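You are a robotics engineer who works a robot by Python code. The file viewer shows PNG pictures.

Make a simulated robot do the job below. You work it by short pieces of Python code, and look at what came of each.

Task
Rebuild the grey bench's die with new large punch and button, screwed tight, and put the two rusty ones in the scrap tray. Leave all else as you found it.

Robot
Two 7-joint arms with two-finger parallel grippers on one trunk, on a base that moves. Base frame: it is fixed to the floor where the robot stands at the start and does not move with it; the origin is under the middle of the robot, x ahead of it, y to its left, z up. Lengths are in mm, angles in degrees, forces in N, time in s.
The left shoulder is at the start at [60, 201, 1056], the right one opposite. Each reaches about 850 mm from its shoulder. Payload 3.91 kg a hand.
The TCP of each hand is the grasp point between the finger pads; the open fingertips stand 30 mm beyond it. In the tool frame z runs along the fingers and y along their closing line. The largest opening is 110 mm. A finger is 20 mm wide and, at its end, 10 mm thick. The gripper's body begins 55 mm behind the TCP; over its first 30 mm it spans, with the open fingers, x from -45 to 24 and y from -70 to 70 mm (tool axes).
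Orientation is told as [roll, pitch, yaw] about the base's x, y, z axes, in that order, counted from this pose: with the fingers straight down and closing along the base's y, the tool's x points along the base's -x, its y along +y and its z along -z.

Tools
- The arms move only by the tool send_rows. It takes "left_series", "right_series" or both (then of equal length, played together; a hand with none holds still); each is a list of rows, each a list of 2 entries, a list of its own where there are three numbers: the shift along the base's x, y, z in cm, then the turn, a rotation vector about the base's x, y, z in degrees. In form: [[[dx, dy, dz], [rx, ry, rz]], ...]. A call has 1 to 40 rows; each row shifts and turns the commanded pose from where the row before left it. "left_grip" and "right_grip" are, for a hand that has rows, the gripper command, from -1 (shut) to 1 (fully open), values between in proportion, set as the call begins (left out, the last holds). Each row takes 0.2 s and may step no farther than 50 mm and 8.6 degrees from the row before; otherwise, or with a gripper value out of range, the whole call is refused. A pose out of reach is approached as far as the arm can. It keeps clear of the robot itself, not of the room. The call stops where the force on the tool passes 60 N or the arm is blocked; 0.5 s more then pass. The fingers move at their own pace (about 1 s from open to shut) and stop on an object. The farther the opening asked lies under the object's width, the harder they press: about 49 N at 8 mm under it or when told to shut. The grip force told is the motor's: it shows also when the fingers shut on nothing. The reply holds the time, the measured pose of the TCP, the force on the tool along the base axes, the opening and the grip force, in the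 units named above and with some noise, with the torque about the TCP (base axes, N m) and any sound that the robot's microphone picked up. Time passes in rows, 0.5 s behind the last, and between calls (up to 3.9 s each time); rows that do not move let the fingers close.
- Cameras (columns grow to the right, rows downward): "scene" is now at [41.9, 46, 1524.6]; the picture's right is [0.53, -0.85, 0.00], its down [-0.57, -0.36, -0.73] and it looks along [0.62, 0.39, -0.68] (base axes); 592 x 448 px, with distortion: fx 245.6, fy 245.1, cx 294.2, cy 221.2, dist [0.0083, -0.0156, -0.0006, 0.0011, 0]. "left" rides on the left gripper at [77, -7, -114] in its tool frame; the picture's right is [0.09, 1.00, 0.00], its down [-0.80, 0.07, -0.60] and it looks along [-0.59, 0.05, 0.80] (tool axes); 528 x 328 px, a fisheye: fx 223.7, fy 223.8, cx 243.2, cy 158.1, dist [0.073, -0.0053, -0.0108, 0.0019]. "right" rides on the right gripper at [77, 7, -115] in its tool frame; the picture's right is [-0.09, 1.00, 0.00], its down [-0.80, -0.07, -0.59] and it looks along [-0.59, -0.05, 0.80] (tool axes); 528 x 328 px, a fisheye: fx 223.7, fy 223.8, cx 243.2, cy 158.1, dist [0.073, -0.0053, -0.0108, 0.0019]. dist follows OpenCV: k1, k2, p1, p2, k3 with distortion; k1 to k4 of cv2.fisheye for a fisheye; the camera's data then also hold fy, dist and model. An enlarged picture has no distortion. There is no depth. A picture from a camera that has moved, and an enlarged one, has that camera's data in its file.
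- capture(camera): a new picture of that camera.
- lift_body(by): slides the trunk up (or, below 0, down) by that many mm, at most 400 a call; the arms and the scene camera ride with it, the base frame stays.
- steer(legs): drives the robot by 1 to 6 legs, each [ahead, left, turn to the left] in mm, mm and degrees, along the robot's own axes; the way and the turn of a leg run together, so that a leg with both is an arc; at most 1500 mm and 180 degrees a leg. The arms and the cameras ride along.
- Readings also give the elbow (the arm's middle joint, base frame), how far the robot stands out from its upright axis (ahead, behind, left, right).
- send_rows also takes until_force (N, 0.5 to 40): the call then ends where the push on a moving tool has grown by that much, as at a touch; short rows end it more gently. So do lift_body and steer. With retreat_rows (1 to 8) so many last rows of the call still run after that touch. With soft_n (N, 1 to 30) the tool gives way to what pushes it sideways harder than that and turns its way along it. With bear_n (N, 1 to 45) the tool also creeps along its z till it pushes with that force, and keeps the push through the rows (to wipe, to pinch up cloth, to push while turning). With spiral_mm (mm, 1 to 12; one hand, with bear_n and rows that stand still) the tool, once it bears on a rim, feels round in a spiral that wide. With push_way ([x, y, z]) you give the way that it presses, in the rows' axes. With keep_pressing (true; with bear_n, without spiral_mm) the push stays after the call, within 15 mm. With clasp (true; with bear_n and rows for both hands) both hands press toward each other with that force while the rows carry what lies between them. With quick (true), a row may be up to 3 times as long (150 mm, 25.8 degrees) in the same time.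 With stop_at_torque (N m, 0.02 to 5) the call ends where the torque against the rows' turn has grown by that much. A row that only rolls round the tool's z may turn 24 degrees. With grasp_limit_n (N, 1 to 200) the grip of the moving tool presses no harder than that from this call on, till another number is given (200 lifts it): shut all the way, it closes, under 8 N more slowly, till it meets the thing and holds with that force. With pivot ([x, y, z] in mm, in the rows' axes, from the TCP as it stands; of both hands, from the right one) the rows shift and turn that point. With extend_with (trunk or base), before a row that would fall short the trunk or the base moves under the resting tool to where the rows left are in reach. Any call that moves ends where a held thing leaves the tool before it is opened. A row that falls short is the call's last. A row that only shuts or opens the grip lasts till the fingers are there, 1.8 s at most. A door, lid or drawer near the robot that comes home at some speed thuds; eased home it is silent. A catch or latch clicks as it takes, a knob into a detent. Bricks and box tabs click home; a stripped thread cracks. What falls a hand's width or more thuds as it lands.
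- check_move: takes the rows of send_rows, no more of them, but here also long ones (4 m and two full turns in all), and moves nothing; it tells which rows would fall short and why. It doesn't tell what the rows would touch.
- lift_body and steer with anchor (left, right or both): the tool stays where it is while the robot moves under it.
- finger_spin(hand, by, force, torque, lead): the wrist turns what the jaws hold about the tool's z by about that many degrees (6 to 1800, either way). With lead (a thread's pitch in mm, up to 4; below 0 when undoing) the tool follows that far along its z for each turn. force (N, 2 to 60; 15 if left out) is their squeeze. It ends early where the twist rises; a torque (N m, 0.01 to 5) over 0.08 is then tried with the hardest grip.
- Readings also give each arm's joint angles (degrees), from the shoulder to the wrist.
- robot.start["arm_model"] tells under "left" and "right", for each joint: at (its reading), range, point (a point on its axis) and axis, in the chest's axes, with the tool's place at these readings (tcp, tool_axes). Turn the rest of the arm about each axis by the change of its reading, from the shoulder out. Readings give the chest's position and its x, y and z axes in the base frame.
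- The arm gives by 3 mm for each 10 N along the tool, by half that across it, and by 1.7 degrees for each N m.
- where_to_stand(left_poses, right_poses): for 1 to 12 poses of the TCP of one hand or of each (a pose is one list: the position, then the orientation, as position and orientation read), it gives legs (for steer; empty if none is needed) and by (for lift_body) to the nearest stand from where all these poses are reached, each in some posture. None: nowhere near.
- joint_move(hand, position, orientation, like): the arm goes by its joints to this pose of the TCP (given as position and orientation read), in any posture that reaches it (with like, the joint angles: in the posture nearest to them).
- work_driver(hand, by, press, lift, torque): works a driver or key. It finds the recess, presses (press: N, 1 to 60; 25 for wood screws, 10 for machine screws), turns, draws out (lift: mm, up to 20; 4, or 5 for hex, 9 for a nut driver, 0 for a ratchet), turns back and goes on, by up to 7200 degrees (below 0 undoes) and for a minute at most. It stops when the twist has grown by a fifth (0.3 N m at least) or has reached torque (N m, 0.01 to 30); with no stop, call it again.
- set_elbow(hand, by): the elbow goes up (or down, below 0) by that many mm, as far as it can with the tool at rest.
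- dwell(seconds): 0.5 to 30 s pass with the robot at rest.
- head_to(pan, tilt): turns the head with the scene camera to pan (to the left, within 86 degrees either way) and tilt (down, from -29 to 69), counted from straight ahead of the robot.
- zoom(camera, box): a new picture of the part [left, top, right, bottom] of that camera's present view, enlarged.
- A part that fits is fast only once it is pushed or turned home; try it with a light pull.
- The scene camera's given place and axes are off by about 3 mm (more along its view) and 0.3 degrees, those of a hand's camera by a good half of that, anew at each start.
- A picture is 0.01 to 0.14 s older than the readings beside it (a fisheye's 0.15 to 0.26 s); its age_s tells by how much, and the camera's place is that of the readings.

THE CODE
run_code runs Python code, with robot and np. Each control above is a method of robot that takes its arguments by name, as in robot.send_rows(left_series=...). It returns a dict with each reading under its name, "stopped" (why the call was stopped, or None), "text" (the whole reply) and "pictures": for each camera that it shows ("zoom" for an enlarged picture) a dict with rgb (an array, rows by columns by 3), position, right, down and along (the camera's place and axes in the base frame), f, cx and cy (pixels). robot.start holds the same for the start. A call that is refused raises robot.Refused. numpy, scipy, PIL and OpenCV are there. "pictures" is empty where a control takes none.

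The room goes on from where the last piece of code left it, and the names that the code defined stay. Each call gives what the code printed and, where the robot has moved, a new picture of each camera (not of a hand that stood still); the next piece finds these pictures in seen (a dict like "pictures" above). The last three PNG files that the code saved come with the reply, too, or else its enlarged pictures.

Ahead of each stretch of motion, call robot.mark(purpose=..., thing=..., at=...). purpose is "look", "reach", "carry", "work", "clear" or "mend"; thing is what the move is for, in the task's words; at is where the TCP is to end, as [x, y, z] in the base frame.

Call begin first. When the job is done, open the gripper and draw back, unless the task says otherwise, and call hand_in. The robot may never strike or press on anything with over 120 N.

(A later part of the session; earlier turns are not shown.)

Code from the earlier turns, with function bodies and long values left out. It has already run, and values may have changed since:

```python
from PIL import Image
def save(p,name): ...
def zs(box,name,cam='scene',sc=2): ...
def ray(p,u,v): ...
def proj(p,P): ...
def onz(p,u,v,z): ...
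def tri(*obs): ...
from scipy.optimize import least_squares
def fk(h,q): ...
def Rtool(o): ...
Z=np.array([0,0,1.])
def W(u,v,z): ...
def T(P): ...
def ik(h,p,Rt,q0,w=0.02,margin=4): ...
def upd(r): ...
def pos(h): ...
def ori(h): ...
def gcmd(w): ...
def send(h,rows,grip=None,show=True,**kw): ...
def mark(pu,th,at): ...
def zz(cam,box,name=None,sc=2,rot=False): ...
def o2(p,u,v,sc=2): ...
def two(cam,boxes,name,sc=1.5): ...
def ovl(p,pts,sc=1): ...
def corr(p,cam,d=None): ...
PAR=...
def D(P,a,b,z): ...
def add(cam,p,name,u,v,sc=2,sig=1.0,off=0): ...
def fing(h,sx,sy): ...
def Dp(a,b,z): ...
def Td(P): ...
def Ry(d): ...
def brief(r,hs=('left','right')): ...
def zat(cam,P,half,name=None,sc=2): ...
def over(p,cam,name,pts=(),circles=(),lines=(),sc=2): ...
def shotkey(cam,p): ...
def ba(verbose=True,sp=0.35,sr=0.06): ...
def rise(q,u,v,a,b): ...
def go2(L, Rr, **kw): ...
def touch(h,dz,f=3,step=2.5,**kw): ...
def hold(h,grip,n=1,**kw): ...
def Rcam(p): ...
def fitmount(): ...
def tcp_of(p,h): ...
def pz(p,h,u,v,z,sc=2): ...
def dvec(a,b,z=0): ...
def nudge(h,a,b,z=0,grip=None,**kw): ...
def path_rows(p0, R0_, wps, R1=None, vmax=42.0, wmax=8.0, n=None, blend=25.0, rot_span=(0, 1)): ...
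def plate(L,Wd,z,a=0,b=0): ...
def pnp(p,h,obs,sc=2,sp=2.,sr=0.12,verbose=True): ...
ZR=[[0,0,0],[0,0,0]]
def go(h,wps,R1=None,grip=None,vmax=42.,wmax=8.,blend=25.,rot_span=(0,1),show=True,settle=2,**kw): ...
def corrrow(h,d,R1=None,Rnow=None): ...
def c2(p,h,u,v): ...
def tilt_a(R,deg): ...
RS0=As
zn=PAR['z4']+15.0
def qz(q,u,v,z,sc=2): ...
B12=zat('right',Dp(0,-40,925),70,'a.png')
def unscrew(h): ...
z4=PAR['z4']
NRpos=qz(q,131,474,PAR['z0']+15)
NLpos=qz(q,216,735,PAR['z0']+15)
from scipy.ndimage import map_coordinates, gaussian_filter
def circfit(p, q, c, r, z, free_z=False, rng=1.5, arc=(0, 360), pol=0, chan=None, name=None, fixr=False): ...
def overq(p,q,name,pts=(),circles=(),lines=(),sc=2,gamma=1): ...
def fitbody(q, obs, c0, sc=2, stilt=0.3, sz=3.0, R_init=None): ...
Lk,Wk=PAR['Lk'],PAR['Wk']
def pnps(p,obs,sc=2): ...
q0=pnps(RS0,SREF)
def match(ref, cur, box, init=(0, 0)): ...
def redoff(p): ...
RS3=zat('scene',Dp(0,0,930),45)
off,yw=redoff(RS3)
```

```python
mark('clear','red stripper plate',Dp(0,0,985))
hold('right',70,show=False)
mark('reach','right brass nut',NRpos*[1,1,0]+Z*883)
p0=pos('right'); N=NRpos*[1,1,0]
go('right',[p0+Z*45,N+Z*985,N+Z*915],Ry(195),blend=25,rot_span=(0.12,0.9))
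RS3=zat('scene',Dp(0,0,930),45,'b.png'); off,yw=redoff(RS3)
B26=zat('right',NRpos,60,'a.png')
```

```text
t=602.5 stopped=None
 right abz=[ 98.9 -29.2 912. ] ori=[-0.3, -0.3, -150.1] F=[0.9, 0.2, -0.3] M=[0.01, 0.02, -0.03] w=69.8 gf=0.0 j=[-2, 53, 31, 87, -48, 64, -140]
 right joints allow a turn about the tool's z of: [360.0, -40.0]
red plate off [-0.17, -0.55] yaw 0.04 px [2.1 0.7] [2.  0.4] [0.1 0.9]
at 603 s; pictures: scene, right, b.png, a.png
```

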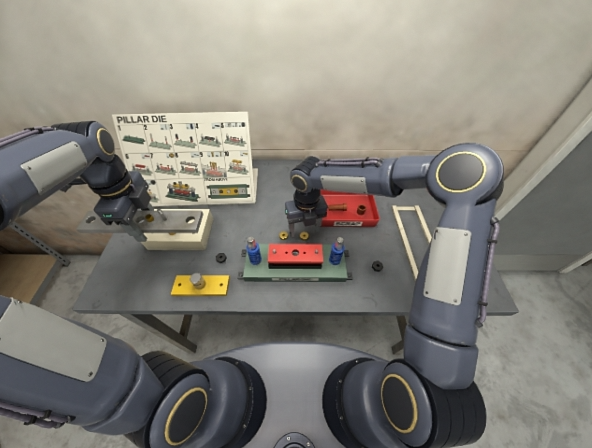

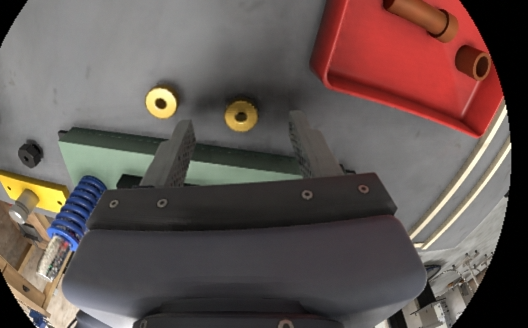

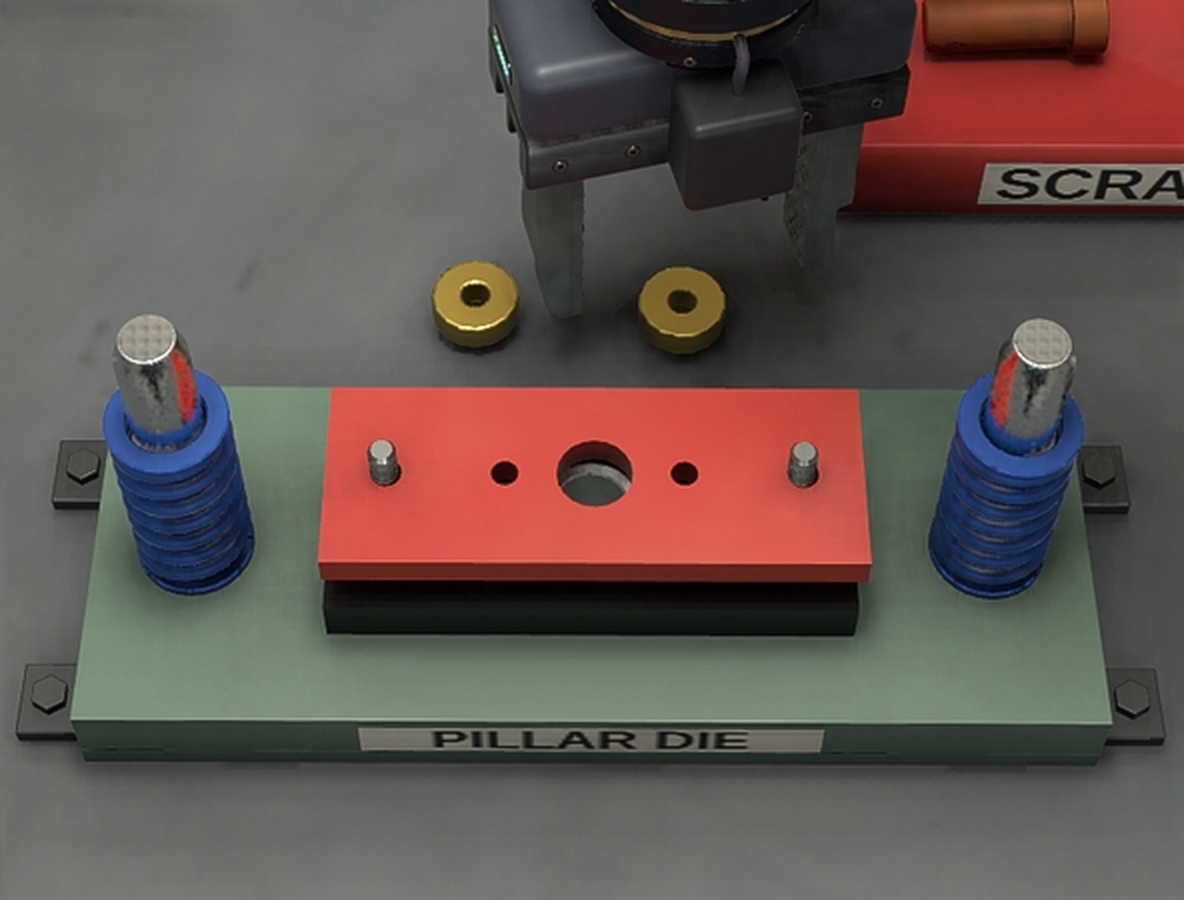

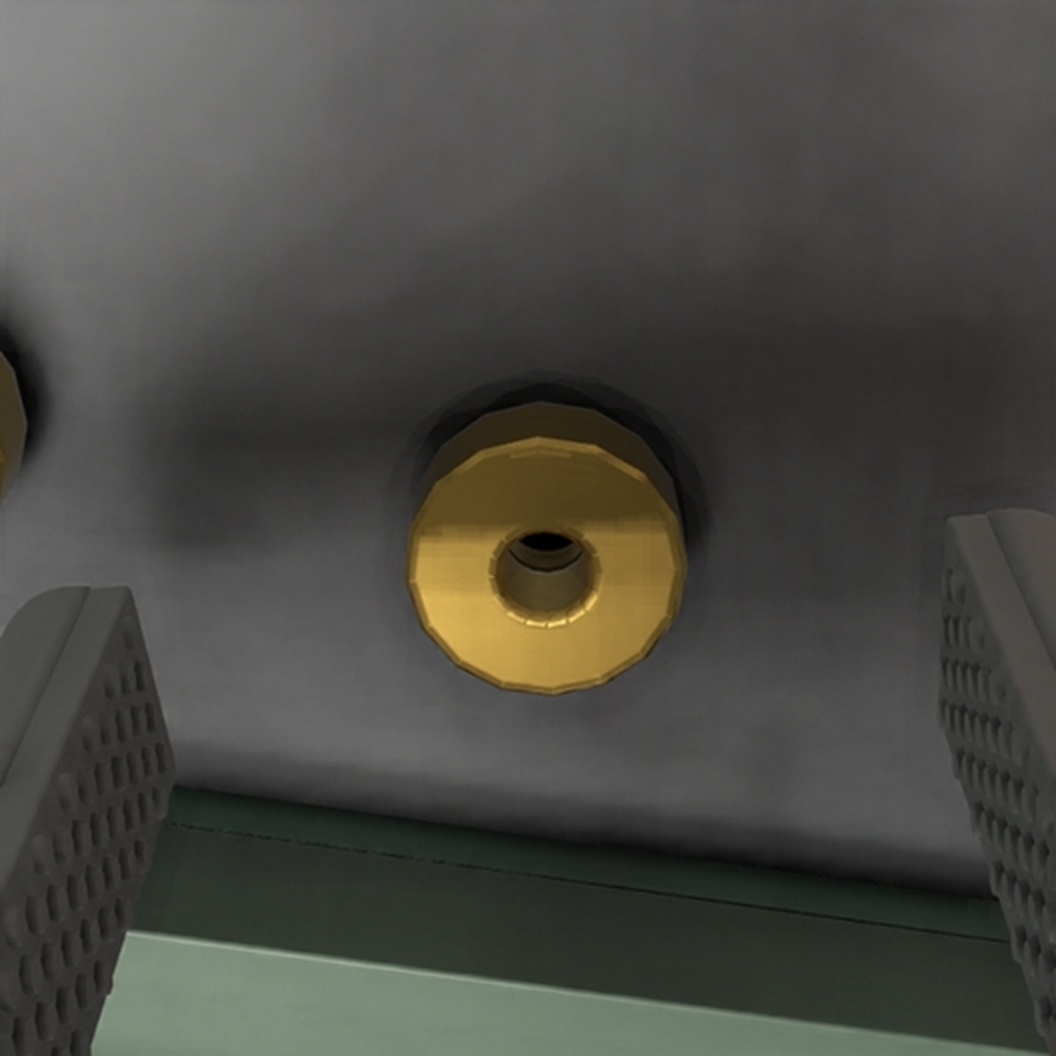

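```python
t12,_,q12=pnp(B12,'right',[('red_top_FR',130,311),('red_top_BR',209,772),('blk_bot_FR',168,195),('blk_top_FR',157,233),(Dp(0,0,PAR['z4']),870,506),(Dp(0,-58.1,zn),328,621)],verbose=False)
_,RN,e=circfit(B12,q12,Dp(0,-58.1,0),13.7,zn,rng=1.,arc=(-80,80)); print(RN,e)
_,RN,e=circfit(B12,q12,Dp(0,-58.1,0),13.7,zn,rng=1.); print(RN,e)
def circz(p,q,u,v,z,R,**kw):
    # height of a circle of known radius
    for it in range(3):
        c,rr,e=circfit(p,q,qz(q,u,v,z),R,z,rng=1.,**kw); z=q['position'][2]-(q['position'][2]-z)*R/rr
    return c,rr,e
q=corr(B26,'right'); tc=tcp_of(B26,'right')
c,rr,e=circz(B26,q,546,574,863.5,RN); print(Td(c),rr,e,'tcp',Td(tc))
c,rr,e=circfit(B26,q,qz(q,546,574,863.5),RN,863.5,rng=1.); print(Td(c),rr,e)
```

```text
13.785014588341486 0.05911060852347649
13.410685544546608 0.09033474575220524
[ 94.2 -31.1 861.5] 13.414587303469691 0.16861345372661596 tcp [ 96.1 -31.  911.6]
[ 95.1 -31.  863.5] 13.258279746767434 0.15292251374305454
at 603 s; pictures: none, as the robot has not moved
```

```python
d=dvec(-1.4,0,-29.3)
go('right',[pos('right')+d*[1,1,.3],pos('right')+d],Ry(195),vmax=10,grip=38,settle=0)
hold('right',0,n=3)
mark('carry','right brass nut',Dp(0,-58.1,958))
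p0=pos('right')
go('right',[p0+Z*102,Dp(0,-58.1,985),Dp(0,-58.1,969)],Ry(195),blend=25,vmax=30,settle=3)
B27=zat('right',Dp(0,-40,925),80,'a.png')
RS4=zat('scene',Dp(0,-58,935),22,'b.png')
```

```text
t=604.0 stopped=None
 right abz=[ 95.  -29.2 883.2] ori=[0.0, -0.2, -150.1] F=[0.3, -0.3, 0.3] M=[-0.04, 0.02, -0.02] w=37.5 gf=0.1 j=[-2, 55, 29, 88, -50, 60, -139]
 right joints allow a turn about the tool's z of: [360.0, -40.0]
t=605.2 stopped=None
 right abz=[ 95.1 -29.1 883.2] ori=[0.1, -0.3, -150.1] F=[1.0, 0.2, 0.2] M=[0.04, -0.07, -0.03] w=26.1 gf=49.0 j=[-2, 55, 29, 88, -50, 61, -139]
 right joints allow a turn about the tool's z of: [360.0, -40.0]
t=607.9 stopped=None
 right abz=[  0.3 -58.2 968.7] ori=[-0.2, -0.1, -149.9] F=[0.7, -0.4, -0.8] M=[0.01, -0.01, 0.01] w=26.1 gf=48.8 j=[0, 34, 36, 107, -42, 62, -136]
 right joints allow a turn about the tool's z of: [360.0, -50.0]
at 608 s; pictures: scene, right, a.png, b.png
```

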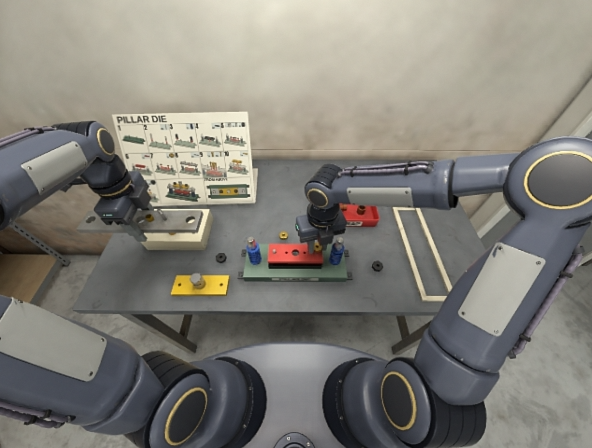

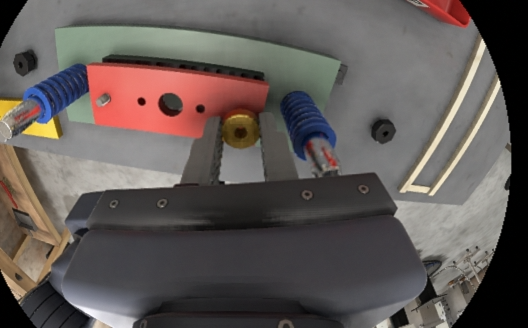

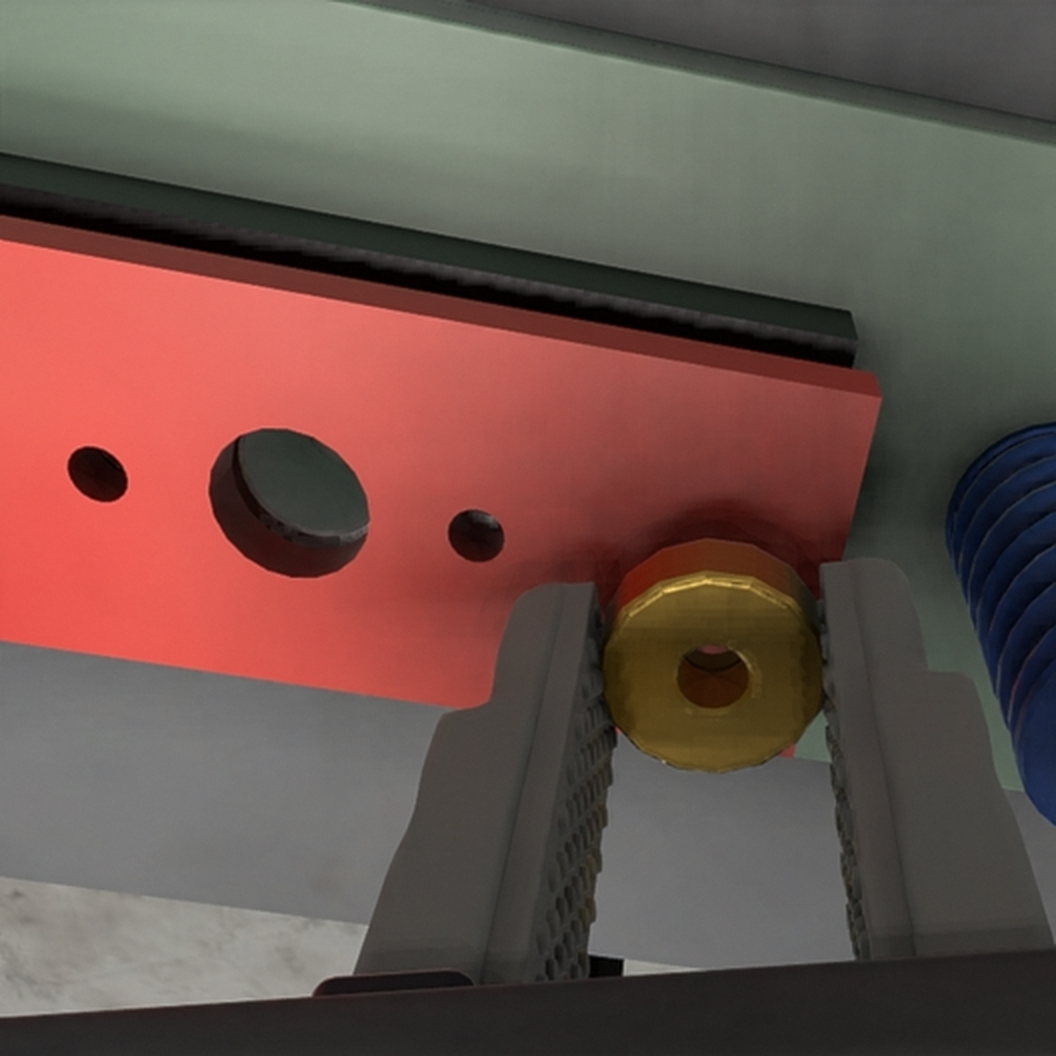

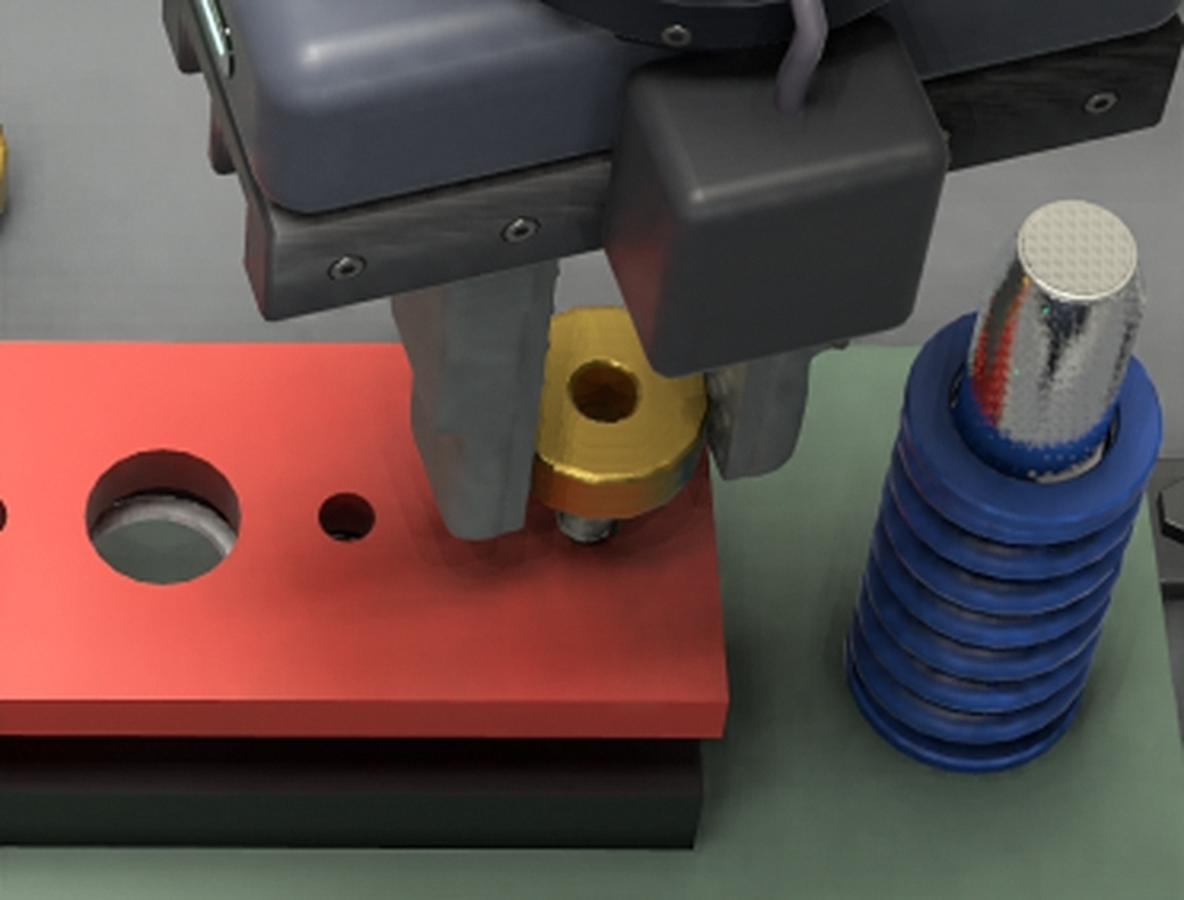

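```python
RO=np.array([-0.17,-0.55])
def Rp(a,b,z=None): return Dp(a+RO[0],b+RO[1],z4 if z is None else z)
t,Rt_,q=pnp(B27,'right',[(Rp(Wk,-Lk),882,399),(Rp(-Wk,-Lk),794,757),(Rp(0,0),289,503),(Rp(0,-25.1),476,535),(Rp(0,25.1),98,474)])
qs=pnps(RS4,[(Rp(-Wk,-Lk),728,702),(Rp(0,0),163,516),(Rp(0,-25.1),347,517),('pillarR',1077,248)])
X,e=tri(o2(q,713,679),o2(qs,603,390)); print('nut top',np.round(Td(X),2).tolist(),e,'below tcp',t[2]-X[2])
c,rr,e=circfit(B27,q,X,RN,X[2],rng=1.); print(np.round(Td(c),2).tolist(),rr,e)
```

```text
pnp tcp [-0.02, -59.08, 967.98] ori [-0.25, 0.02, -149.86] cam-derived [  0.6 -60.8 967.9] read [  0.3 -58.2 968.7] res 1.1
scene fit [0.02, 0.17, 0.49, 0.02, -0.01, 0.01] 1.9
nut top [1.01, -58.43, 948.91] [0.2, 0.2] below tcp 19.068891857718427
[0.3, -58.64, 948.91] 13.040679731046877 0.1449638415666632
at 608 s; pictures: none, as the robot has not moved
```

```python
mark('work','right brass nut',Dp(0,-58.1,953))
z_0=pos('right')[2]
rows=[corrrow('right',dvec(-0.8,0.4,-1.5))]+[[[0,0,-0.15],[0,0,0]]]*10
r=send('right',rows,until_force=4); print('went down',z_0-pos('right')[2])
B28=zat('right',Dp(0,-40,925),80,'a.png')
RS5=zat('scene',Dp(0,-58,935),22,'b.png')
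```

```text
t=610.1 stopped=stopped in row 8 (right hand): the force on the tool changed by as much as was asked; the commanded pose now lies on the row's line, as far along as the tool got
 right abz=[ -0.5 -58.3 957.5] ori=[0.0, 0.0, -149.9] F=[-0.1, -2.5, 0.4] M=[-0.05, -0.02, 0.0] w=26.1 gf=49.1 j=[0, 35, 35, 108, -43, 61, -135]
 right joints allow a turn about the tool's z of: [360.0, -50.0] | stopped in row 8 (right hand): the force on the tool changed by as much as was asked; the commanded pose now lies on the row's line, as far along as the tool got
went down 11.200000000000045
at 610 s; pictures: scene, right, a.png, b.png
```

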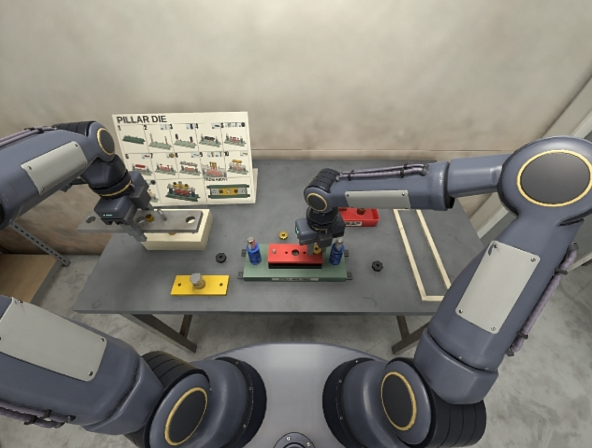

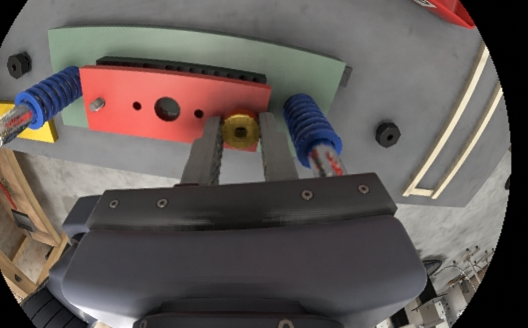

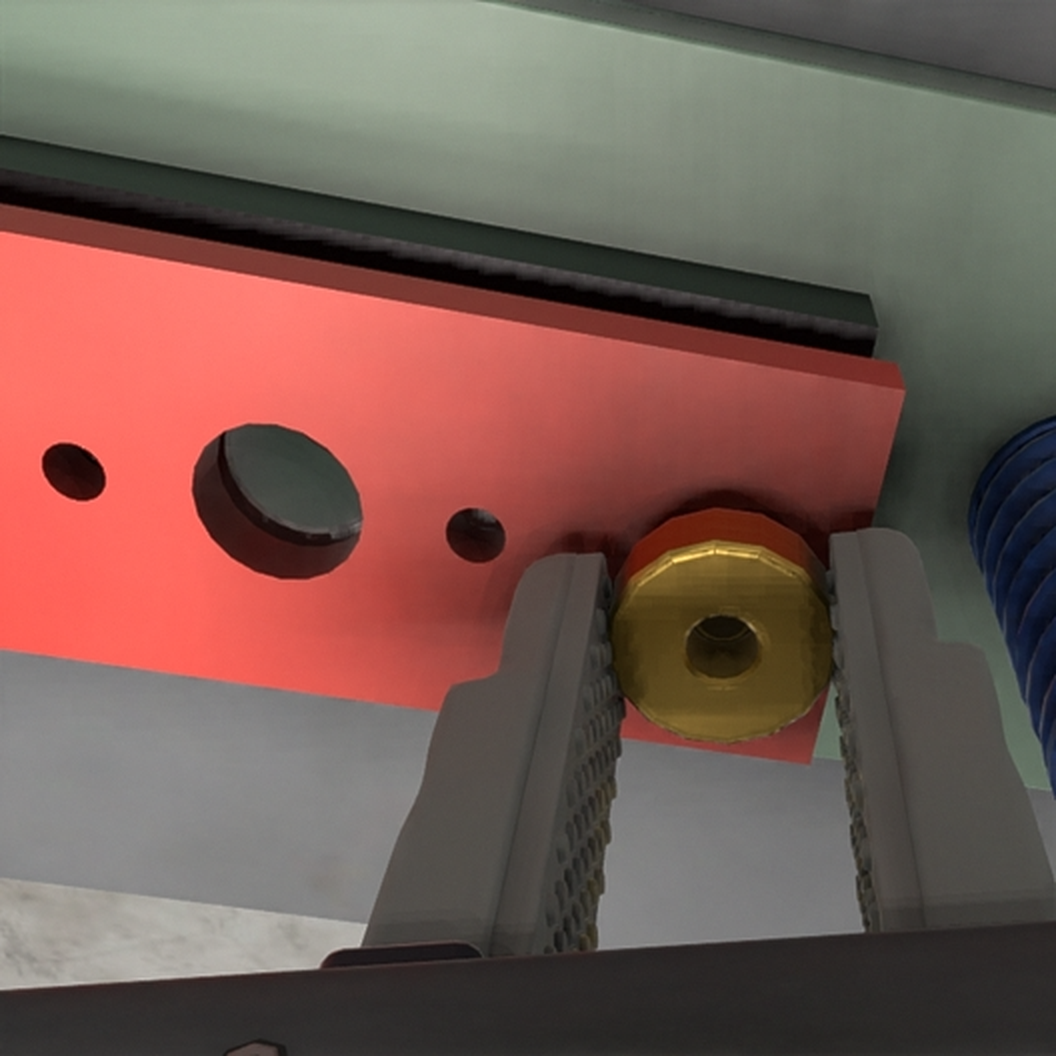

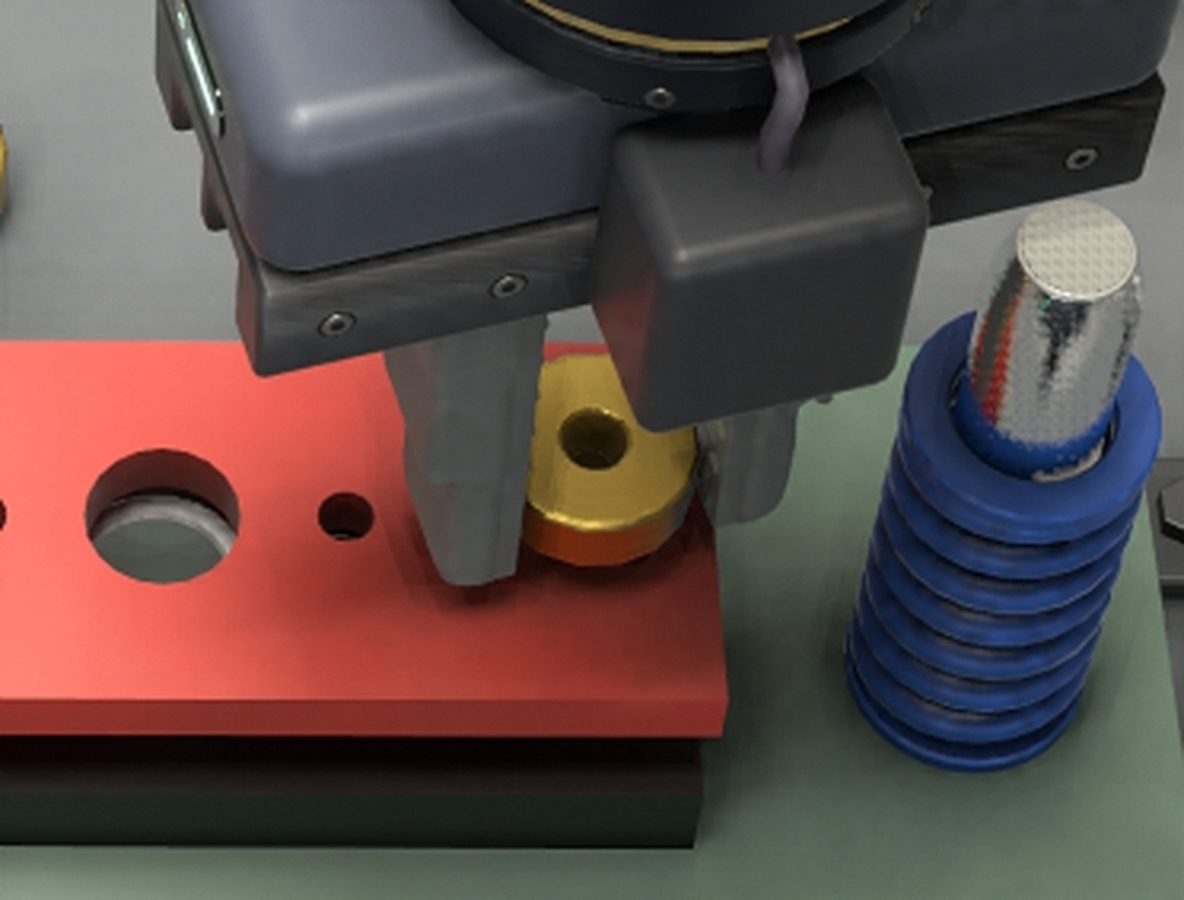

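```python
r=upd(robot.finger_spin(hand='right',by=1800,force=20,torque=0.8,lead=1.25)); brief(r,('right',))
RS5=zat('scene',Dp(0,-58,935),22,'b.png')
B28=zat('right',Dp(0,-58,925),70,'a.png')
```

```text
t=670.9 stopped=None
 right abz=[  0.4 -56.6 955.4] ori=[0.3, -0.7, -100.5] F=[0.6, -0.7, 0.2] M=[0.01, 0.0, 0.0] w=41.5 gf=0.0 j=[-55, 37, -37, 108, 3, 48, 135]
 fingers rolled: 1210.0 | strokes: 7
at 671 s; pictures: scene, right, b.png, a.png
```

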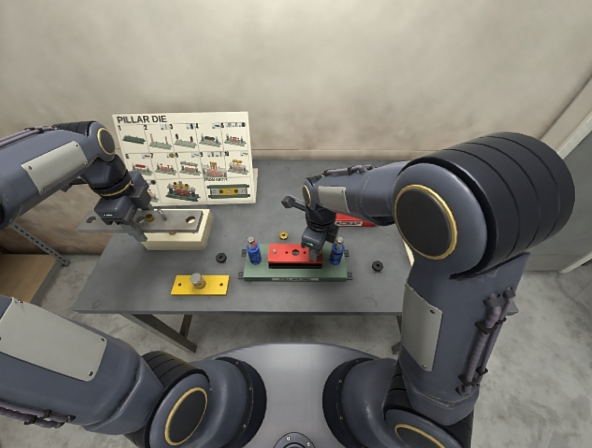

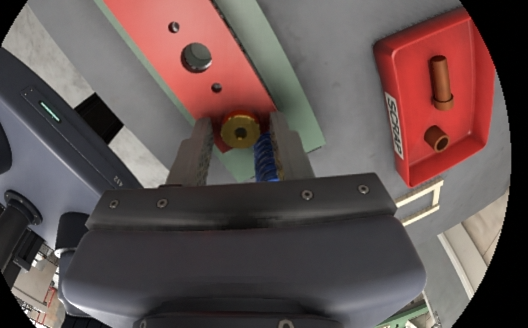

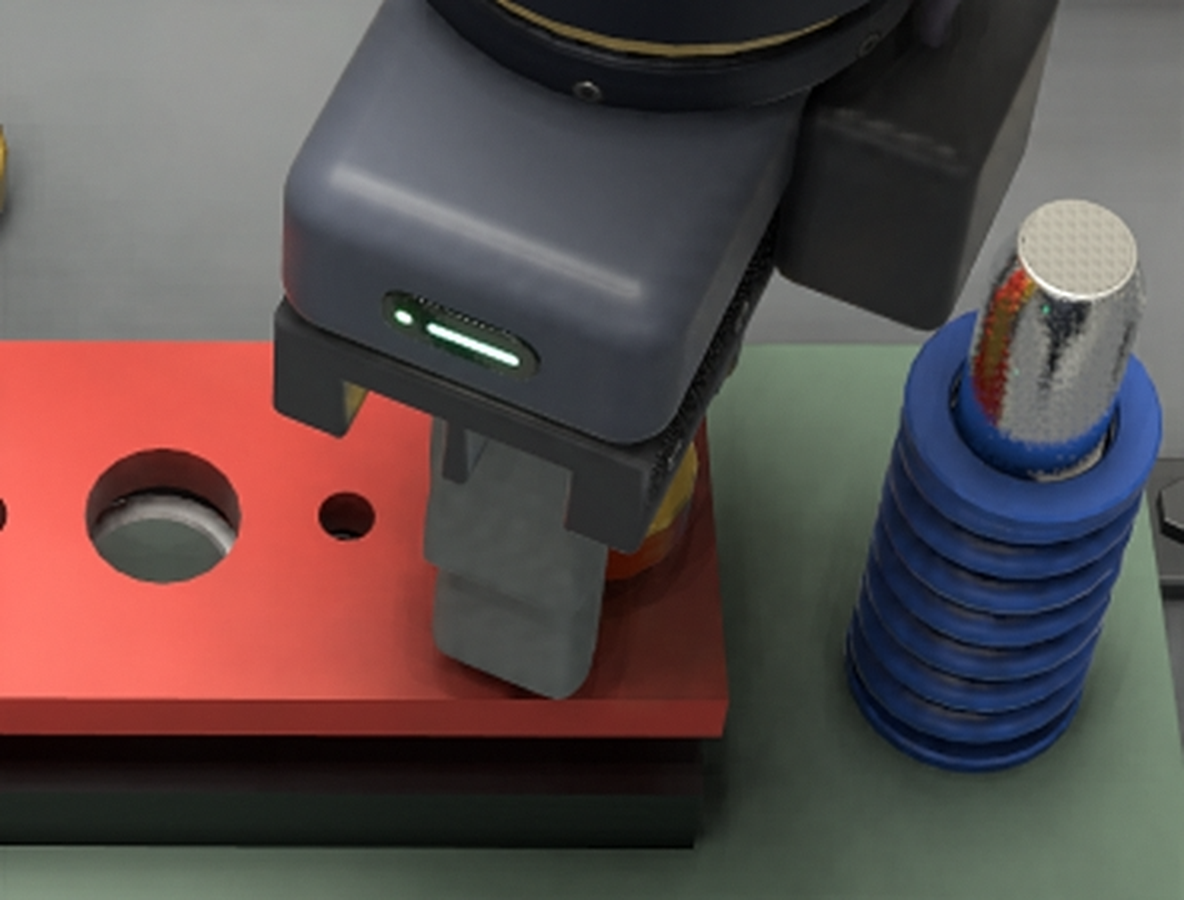

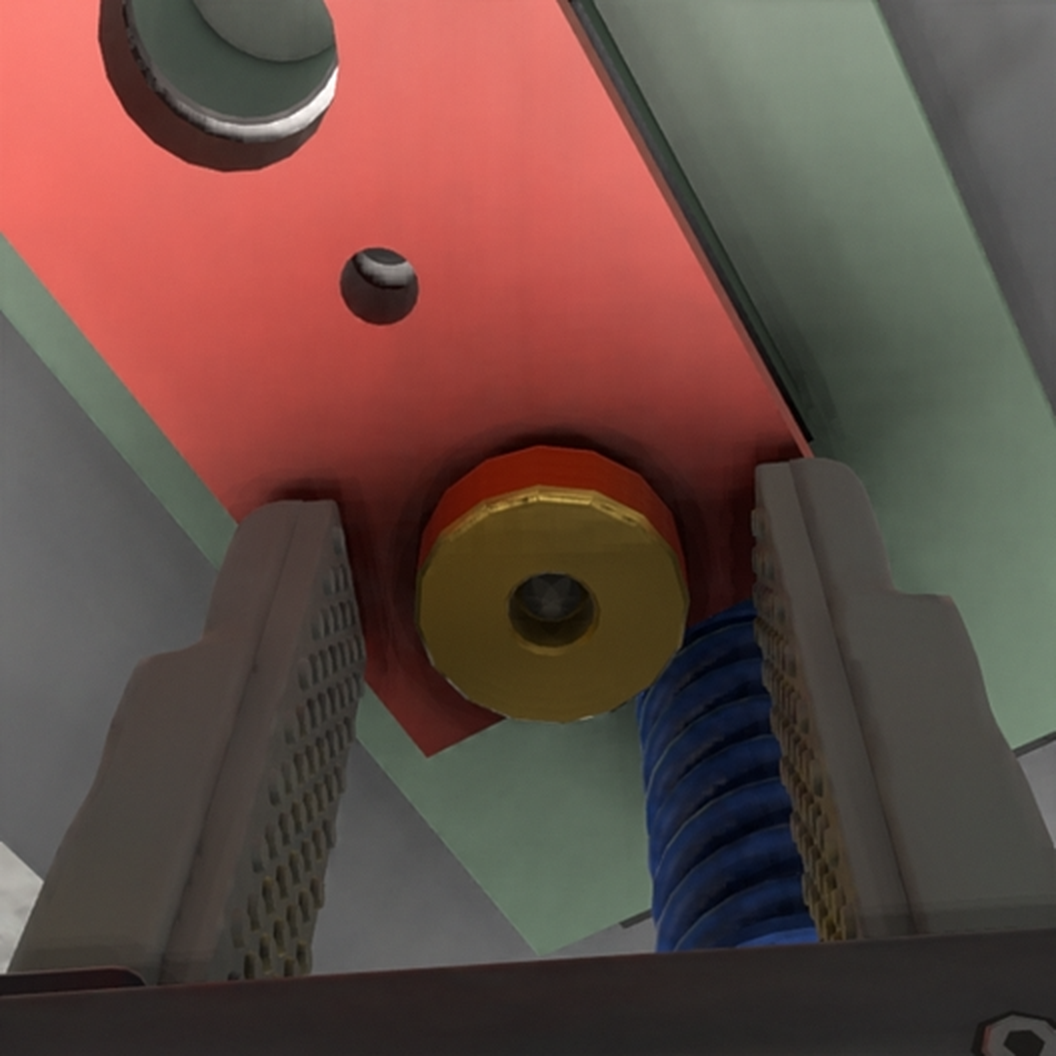

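```python
r=upd(robot.finger_spin(hand='right',by=900,force=20,torque=0.8,lead=1.25)); brief(r,('right',))
RS5=zat('scene',Dp(0,0,930),45,'b.png')
B28=zat('right',Dp(0,-58,925),70,'a.png')
```

```text
t=737.2 stopped=None
 right abz=[  0.5 -58.  957. ] ori=[-0.2, 0.0, -59.7] F=[0.1, 0.0, -0.1] M=[0.0, 0.0, -0.02] w=41.2 gf=0.1 j=[-55, 37, -37, 108, 4, 49, 94]
 fingers rolled: 679.0 | strokes: 7
at 737 s; pictures: scene, right, b.png, a.png
```

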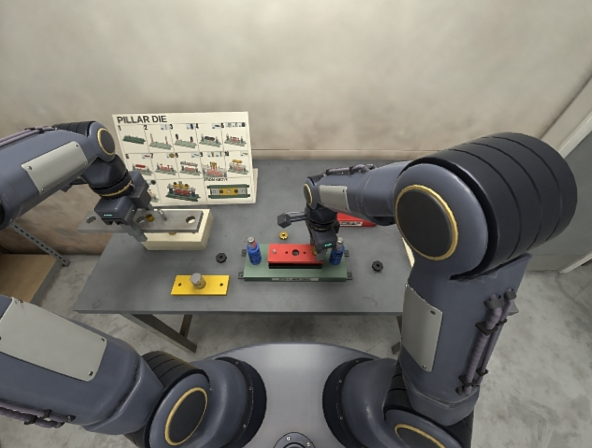

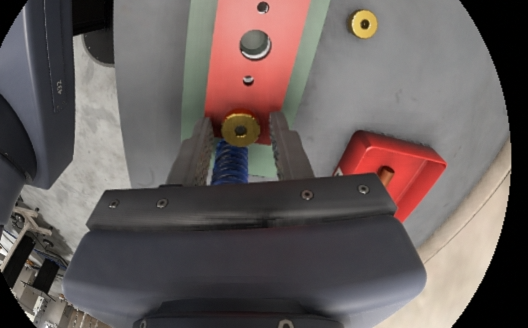

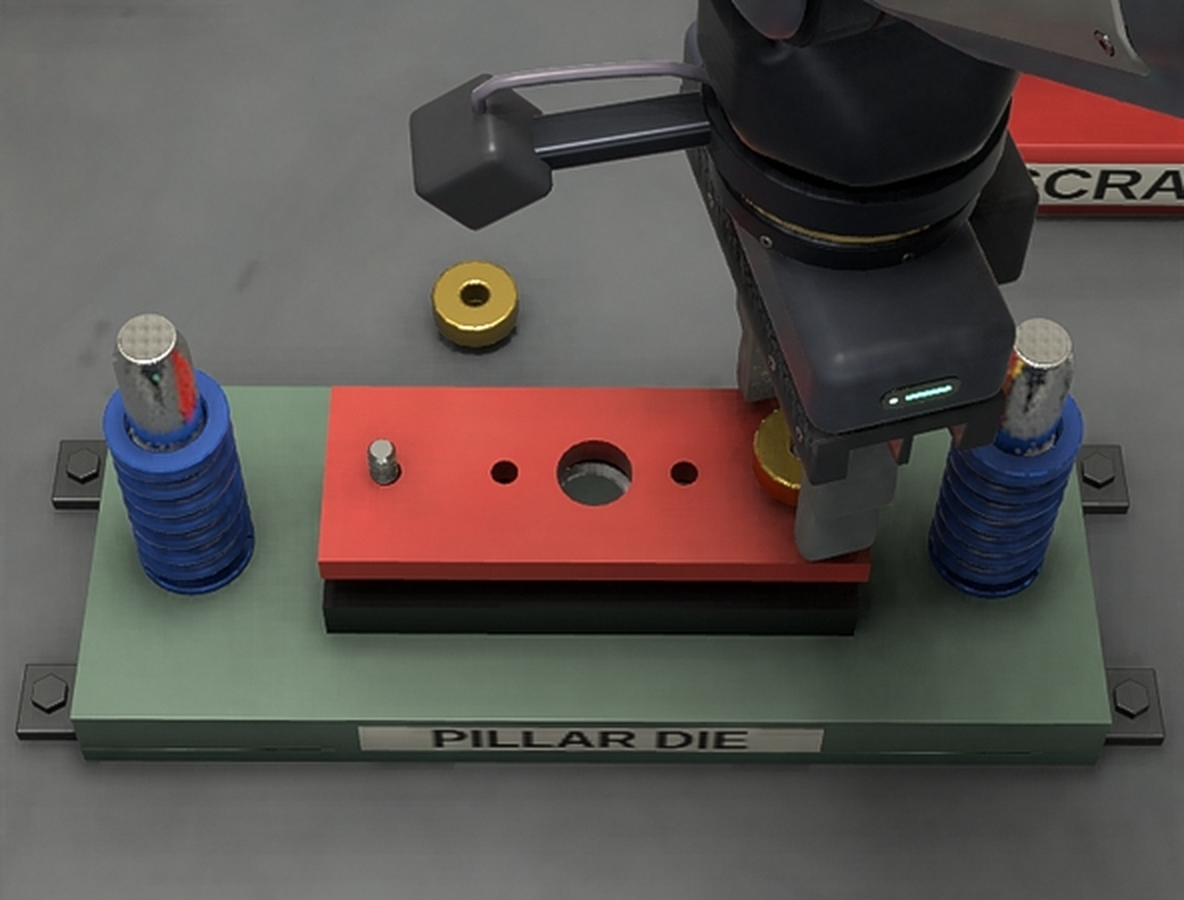

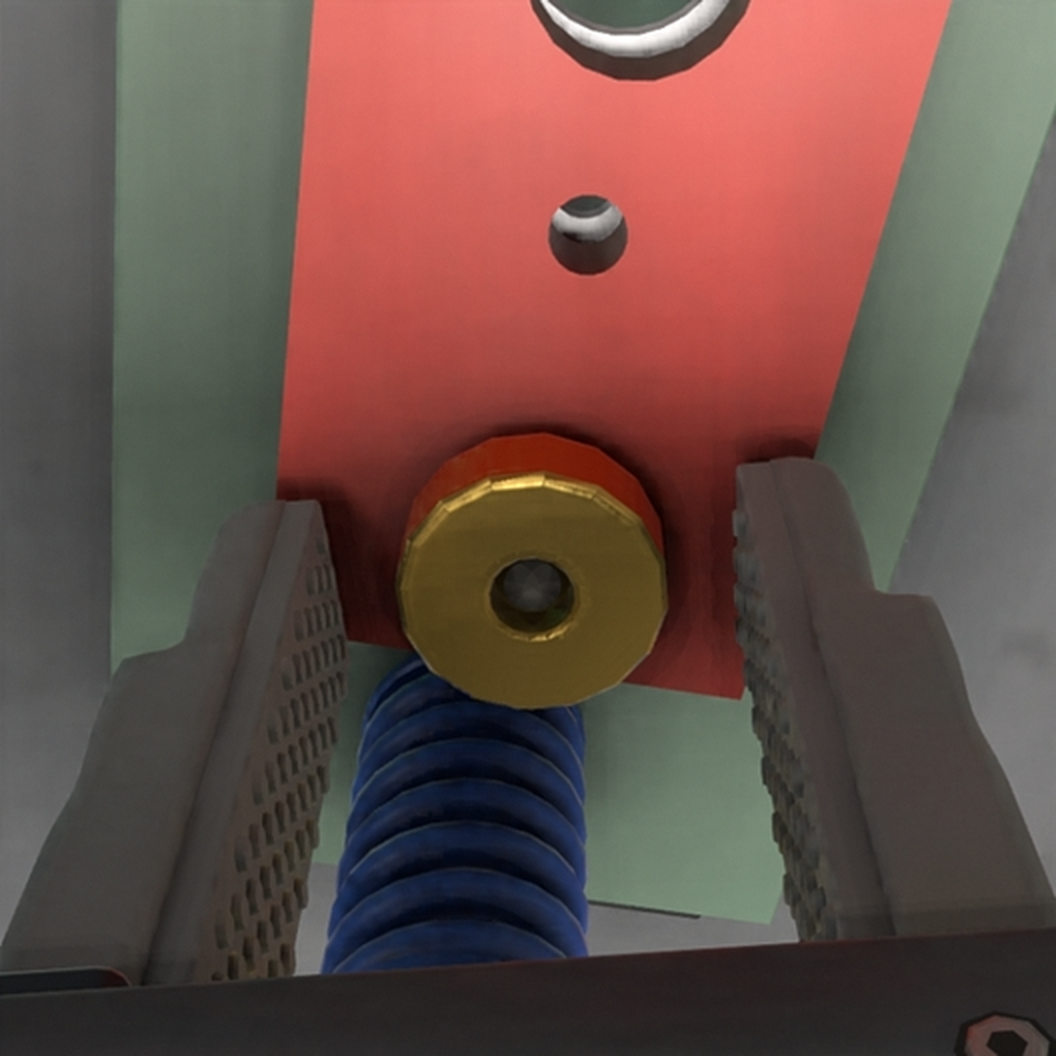

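```python
off,yw=redoff(RS5) if False else (None,None)
t,Rt_,q=pnp(B28,'right',[(Rp(Wk,-Lk),742,699),(Rp(0,-25.1),588,235),('base_top_BR',772,924)])
print('nut top',rise(q,532,600,0,-58.1))
c,rr,e=circfit(B28,q,Dp(0,-58.1,0),RN,zn,rng=1.); print(np.round(Td(c),2).tolist(),rr,e)
print(r['text'][-300:])
d=(Dp(0,-58.1,0)-t)*[1,1,0]+Z*(952.3-t[2])
send('right',[corrrow('right',d),ZR],show=False)
hold('right',0,n=3,grasp_limit_n=200)
r=send('right',[[[0,0,0],[0,0,-2.5]]]*12,stop_at_torque=0.5)
```

```text
pnp tcp [0.28, -57.79, 956.3] ori [-0.29, -0.21, -59.8] cam-derived [  0.7 -58.2 956.6] read [  0.5 -58.  957. ] res 1.2
nut top [ -0.2 -58.1 933.2]
[-0.02, -58.02, 932.93] 13.580727538226993 0.13851905234271644
down, up): [-501.0, 89.0]
robot x, y, heading: [291.6, -83.5, 15.2]
stands out: [460.0, 287.0, 456.0, 296.0]
chest position: [291.8, -84.3, 1057.3]
chest axes: [[0.9655, 0.2603, -0.0022], [-0.2603, 0.9655, -0.0014], [0.0017, 0.0019, 1.0]]
head pan, tilt: [-0.1, 52.0]
fingers rolled: 679.0
strokes: 7
t=739.0 stopped=None
 right abz=[ -0.3 -58.5 952.6] ori=[-0.2, 0.0, -59.8] F=[2.3, 2.0, 0.4] M=[-0.09, 0.13, -0.04] w=26.1 gf=49.3 j=[-55, 37, -37, 108, 4, 48, 93]
 right joints allow a turn about the tool's z of: [130.0, -320.0]
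t=740.3 stopped=stopped in row 4 (right hand): the torque grew by the amount asked; the commanded pose is now the measured one
 right abz=[ -0.  -56.6 953.4] ori=[0.0, -0.4, -66.1] F=[0.6, -0.3, -0.1] M=[-0.07, 0.12, -0.03] w=26.1 gf=48.9 j=[-56, 38, -39, 108, 5, 48, 99]
 right joints allow a turn about the tool's z of: [120.0, -330.0] | stopped in row 4 (right hand): the torque grew by the amount asked; the commanded pose is now the measured one
at 740 s; pictures: scene, right
```

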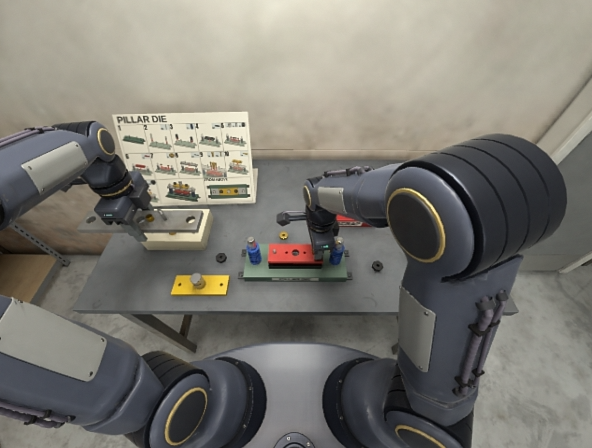

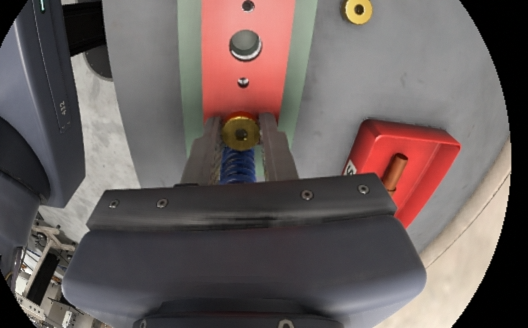

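```python
B29=zat('right',Dp(0,-58,928),36,'a.png')
def unwrap(p,q,c,r0,r1,name=None):
    th=np.radians(np.arange(0,360,0.5)); rr=np.linspace(r0,r1,40); img=p['rgb'].astype(float)
    P=np.array([c+r_*dvec(np.cos(a_),np.sin(a_)) for r_ in rr for a_ in th]); uv=proj(q,P)
    return np.stack([map_coordinates(img[...,i],[uv[:,1],uv[:,0]],order=1).reshape(len(rr),-1) for i in range(3)],-1)
qa=corr(B28,'right'); ca,ra,_=circfit(B28,qa,qz(qa,532,600,zn),RN,zn,rng=1.)
qb=corr(B29,'right'); zb_=tcp_of(B29,'right')[2]-20.3
cb,rb,_=circfit(B29,qb,Dp(0,-58,0),RN,zb_,rng=2.5); print(Td(ca),ra,Td(cb),rb)
ua,ub=unwrap(B28,qa,ca,11.5,15.5),unwrap(B29,qb,cb,11.5,15.5)
im=np.vstack([ua,np.zeros((4,720,3)),ub]); Image.fromarray(np.clip(im*1.5,0,255).astype(np.uint8)).resize((1440,420),Image.LANCZOS).save('b.png')
```

```text
[  0.5 -58.6 932.9] 13.599685045821849 [  1.9 -59.5 933.5] 13.51940849351114
at 740 s; pictures: a.png, b.png
```

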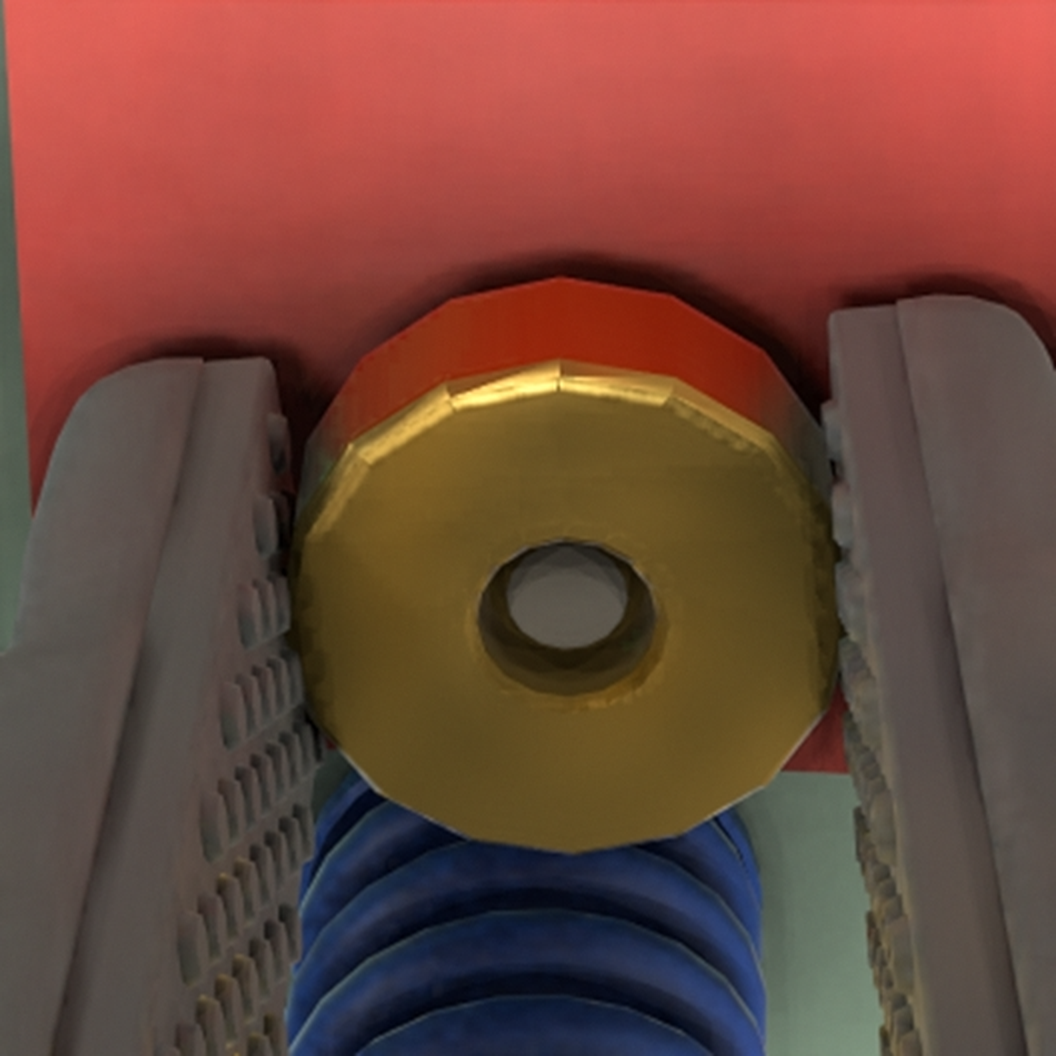

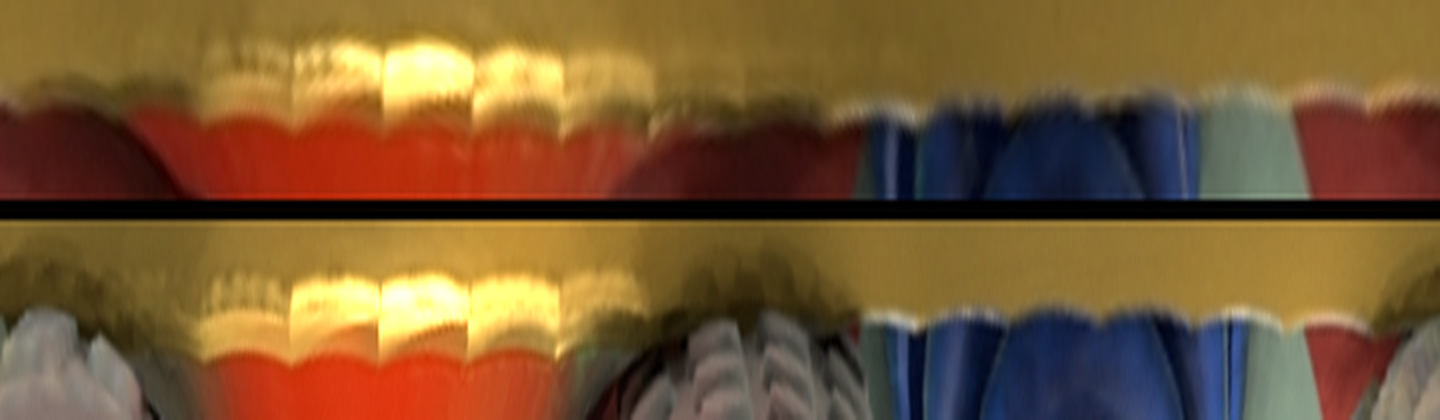

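```python
mark('clear','right brass nut',Dp(0,-58,990))
hold('right',40,show=False)
N=NLpos*[1,1,0]
mark('reach','left brass nut',N+Z*883)
p0=pos('right')
go('right',[p0+Z*40,N+Z*992,N+Z*913],Ry(0),blend=25,rot_span=(0.12,0.9),vmax=34)
RS5=zat('scene',Dp(0,0,930),45,'b.png'); off,yw=redoff(RS5)
B30=zat('right',NLpos,60,'a.png')
```

```text
t=744.8 stopped=None
 right abz=[ 96.6  36.5 910.9] ori=[0.0, 0.5, 14.9] F=[0.4, 0.6, -0.4] M=[-0.02, 0.0, 0.03] w=40.1 gf=0.1 j=[-38, 55, -14, 79, -6, 55, 32]
 right joints allow a turn about the tool's z of: [180.0, -230.0]
red plate off [-0.19, -0.55] yaw -0.09 px [2.3 0.3] [1.8 1. ] [0.4 0.1]
at 745 s; pictures: scene, right, b.png, a.png
```

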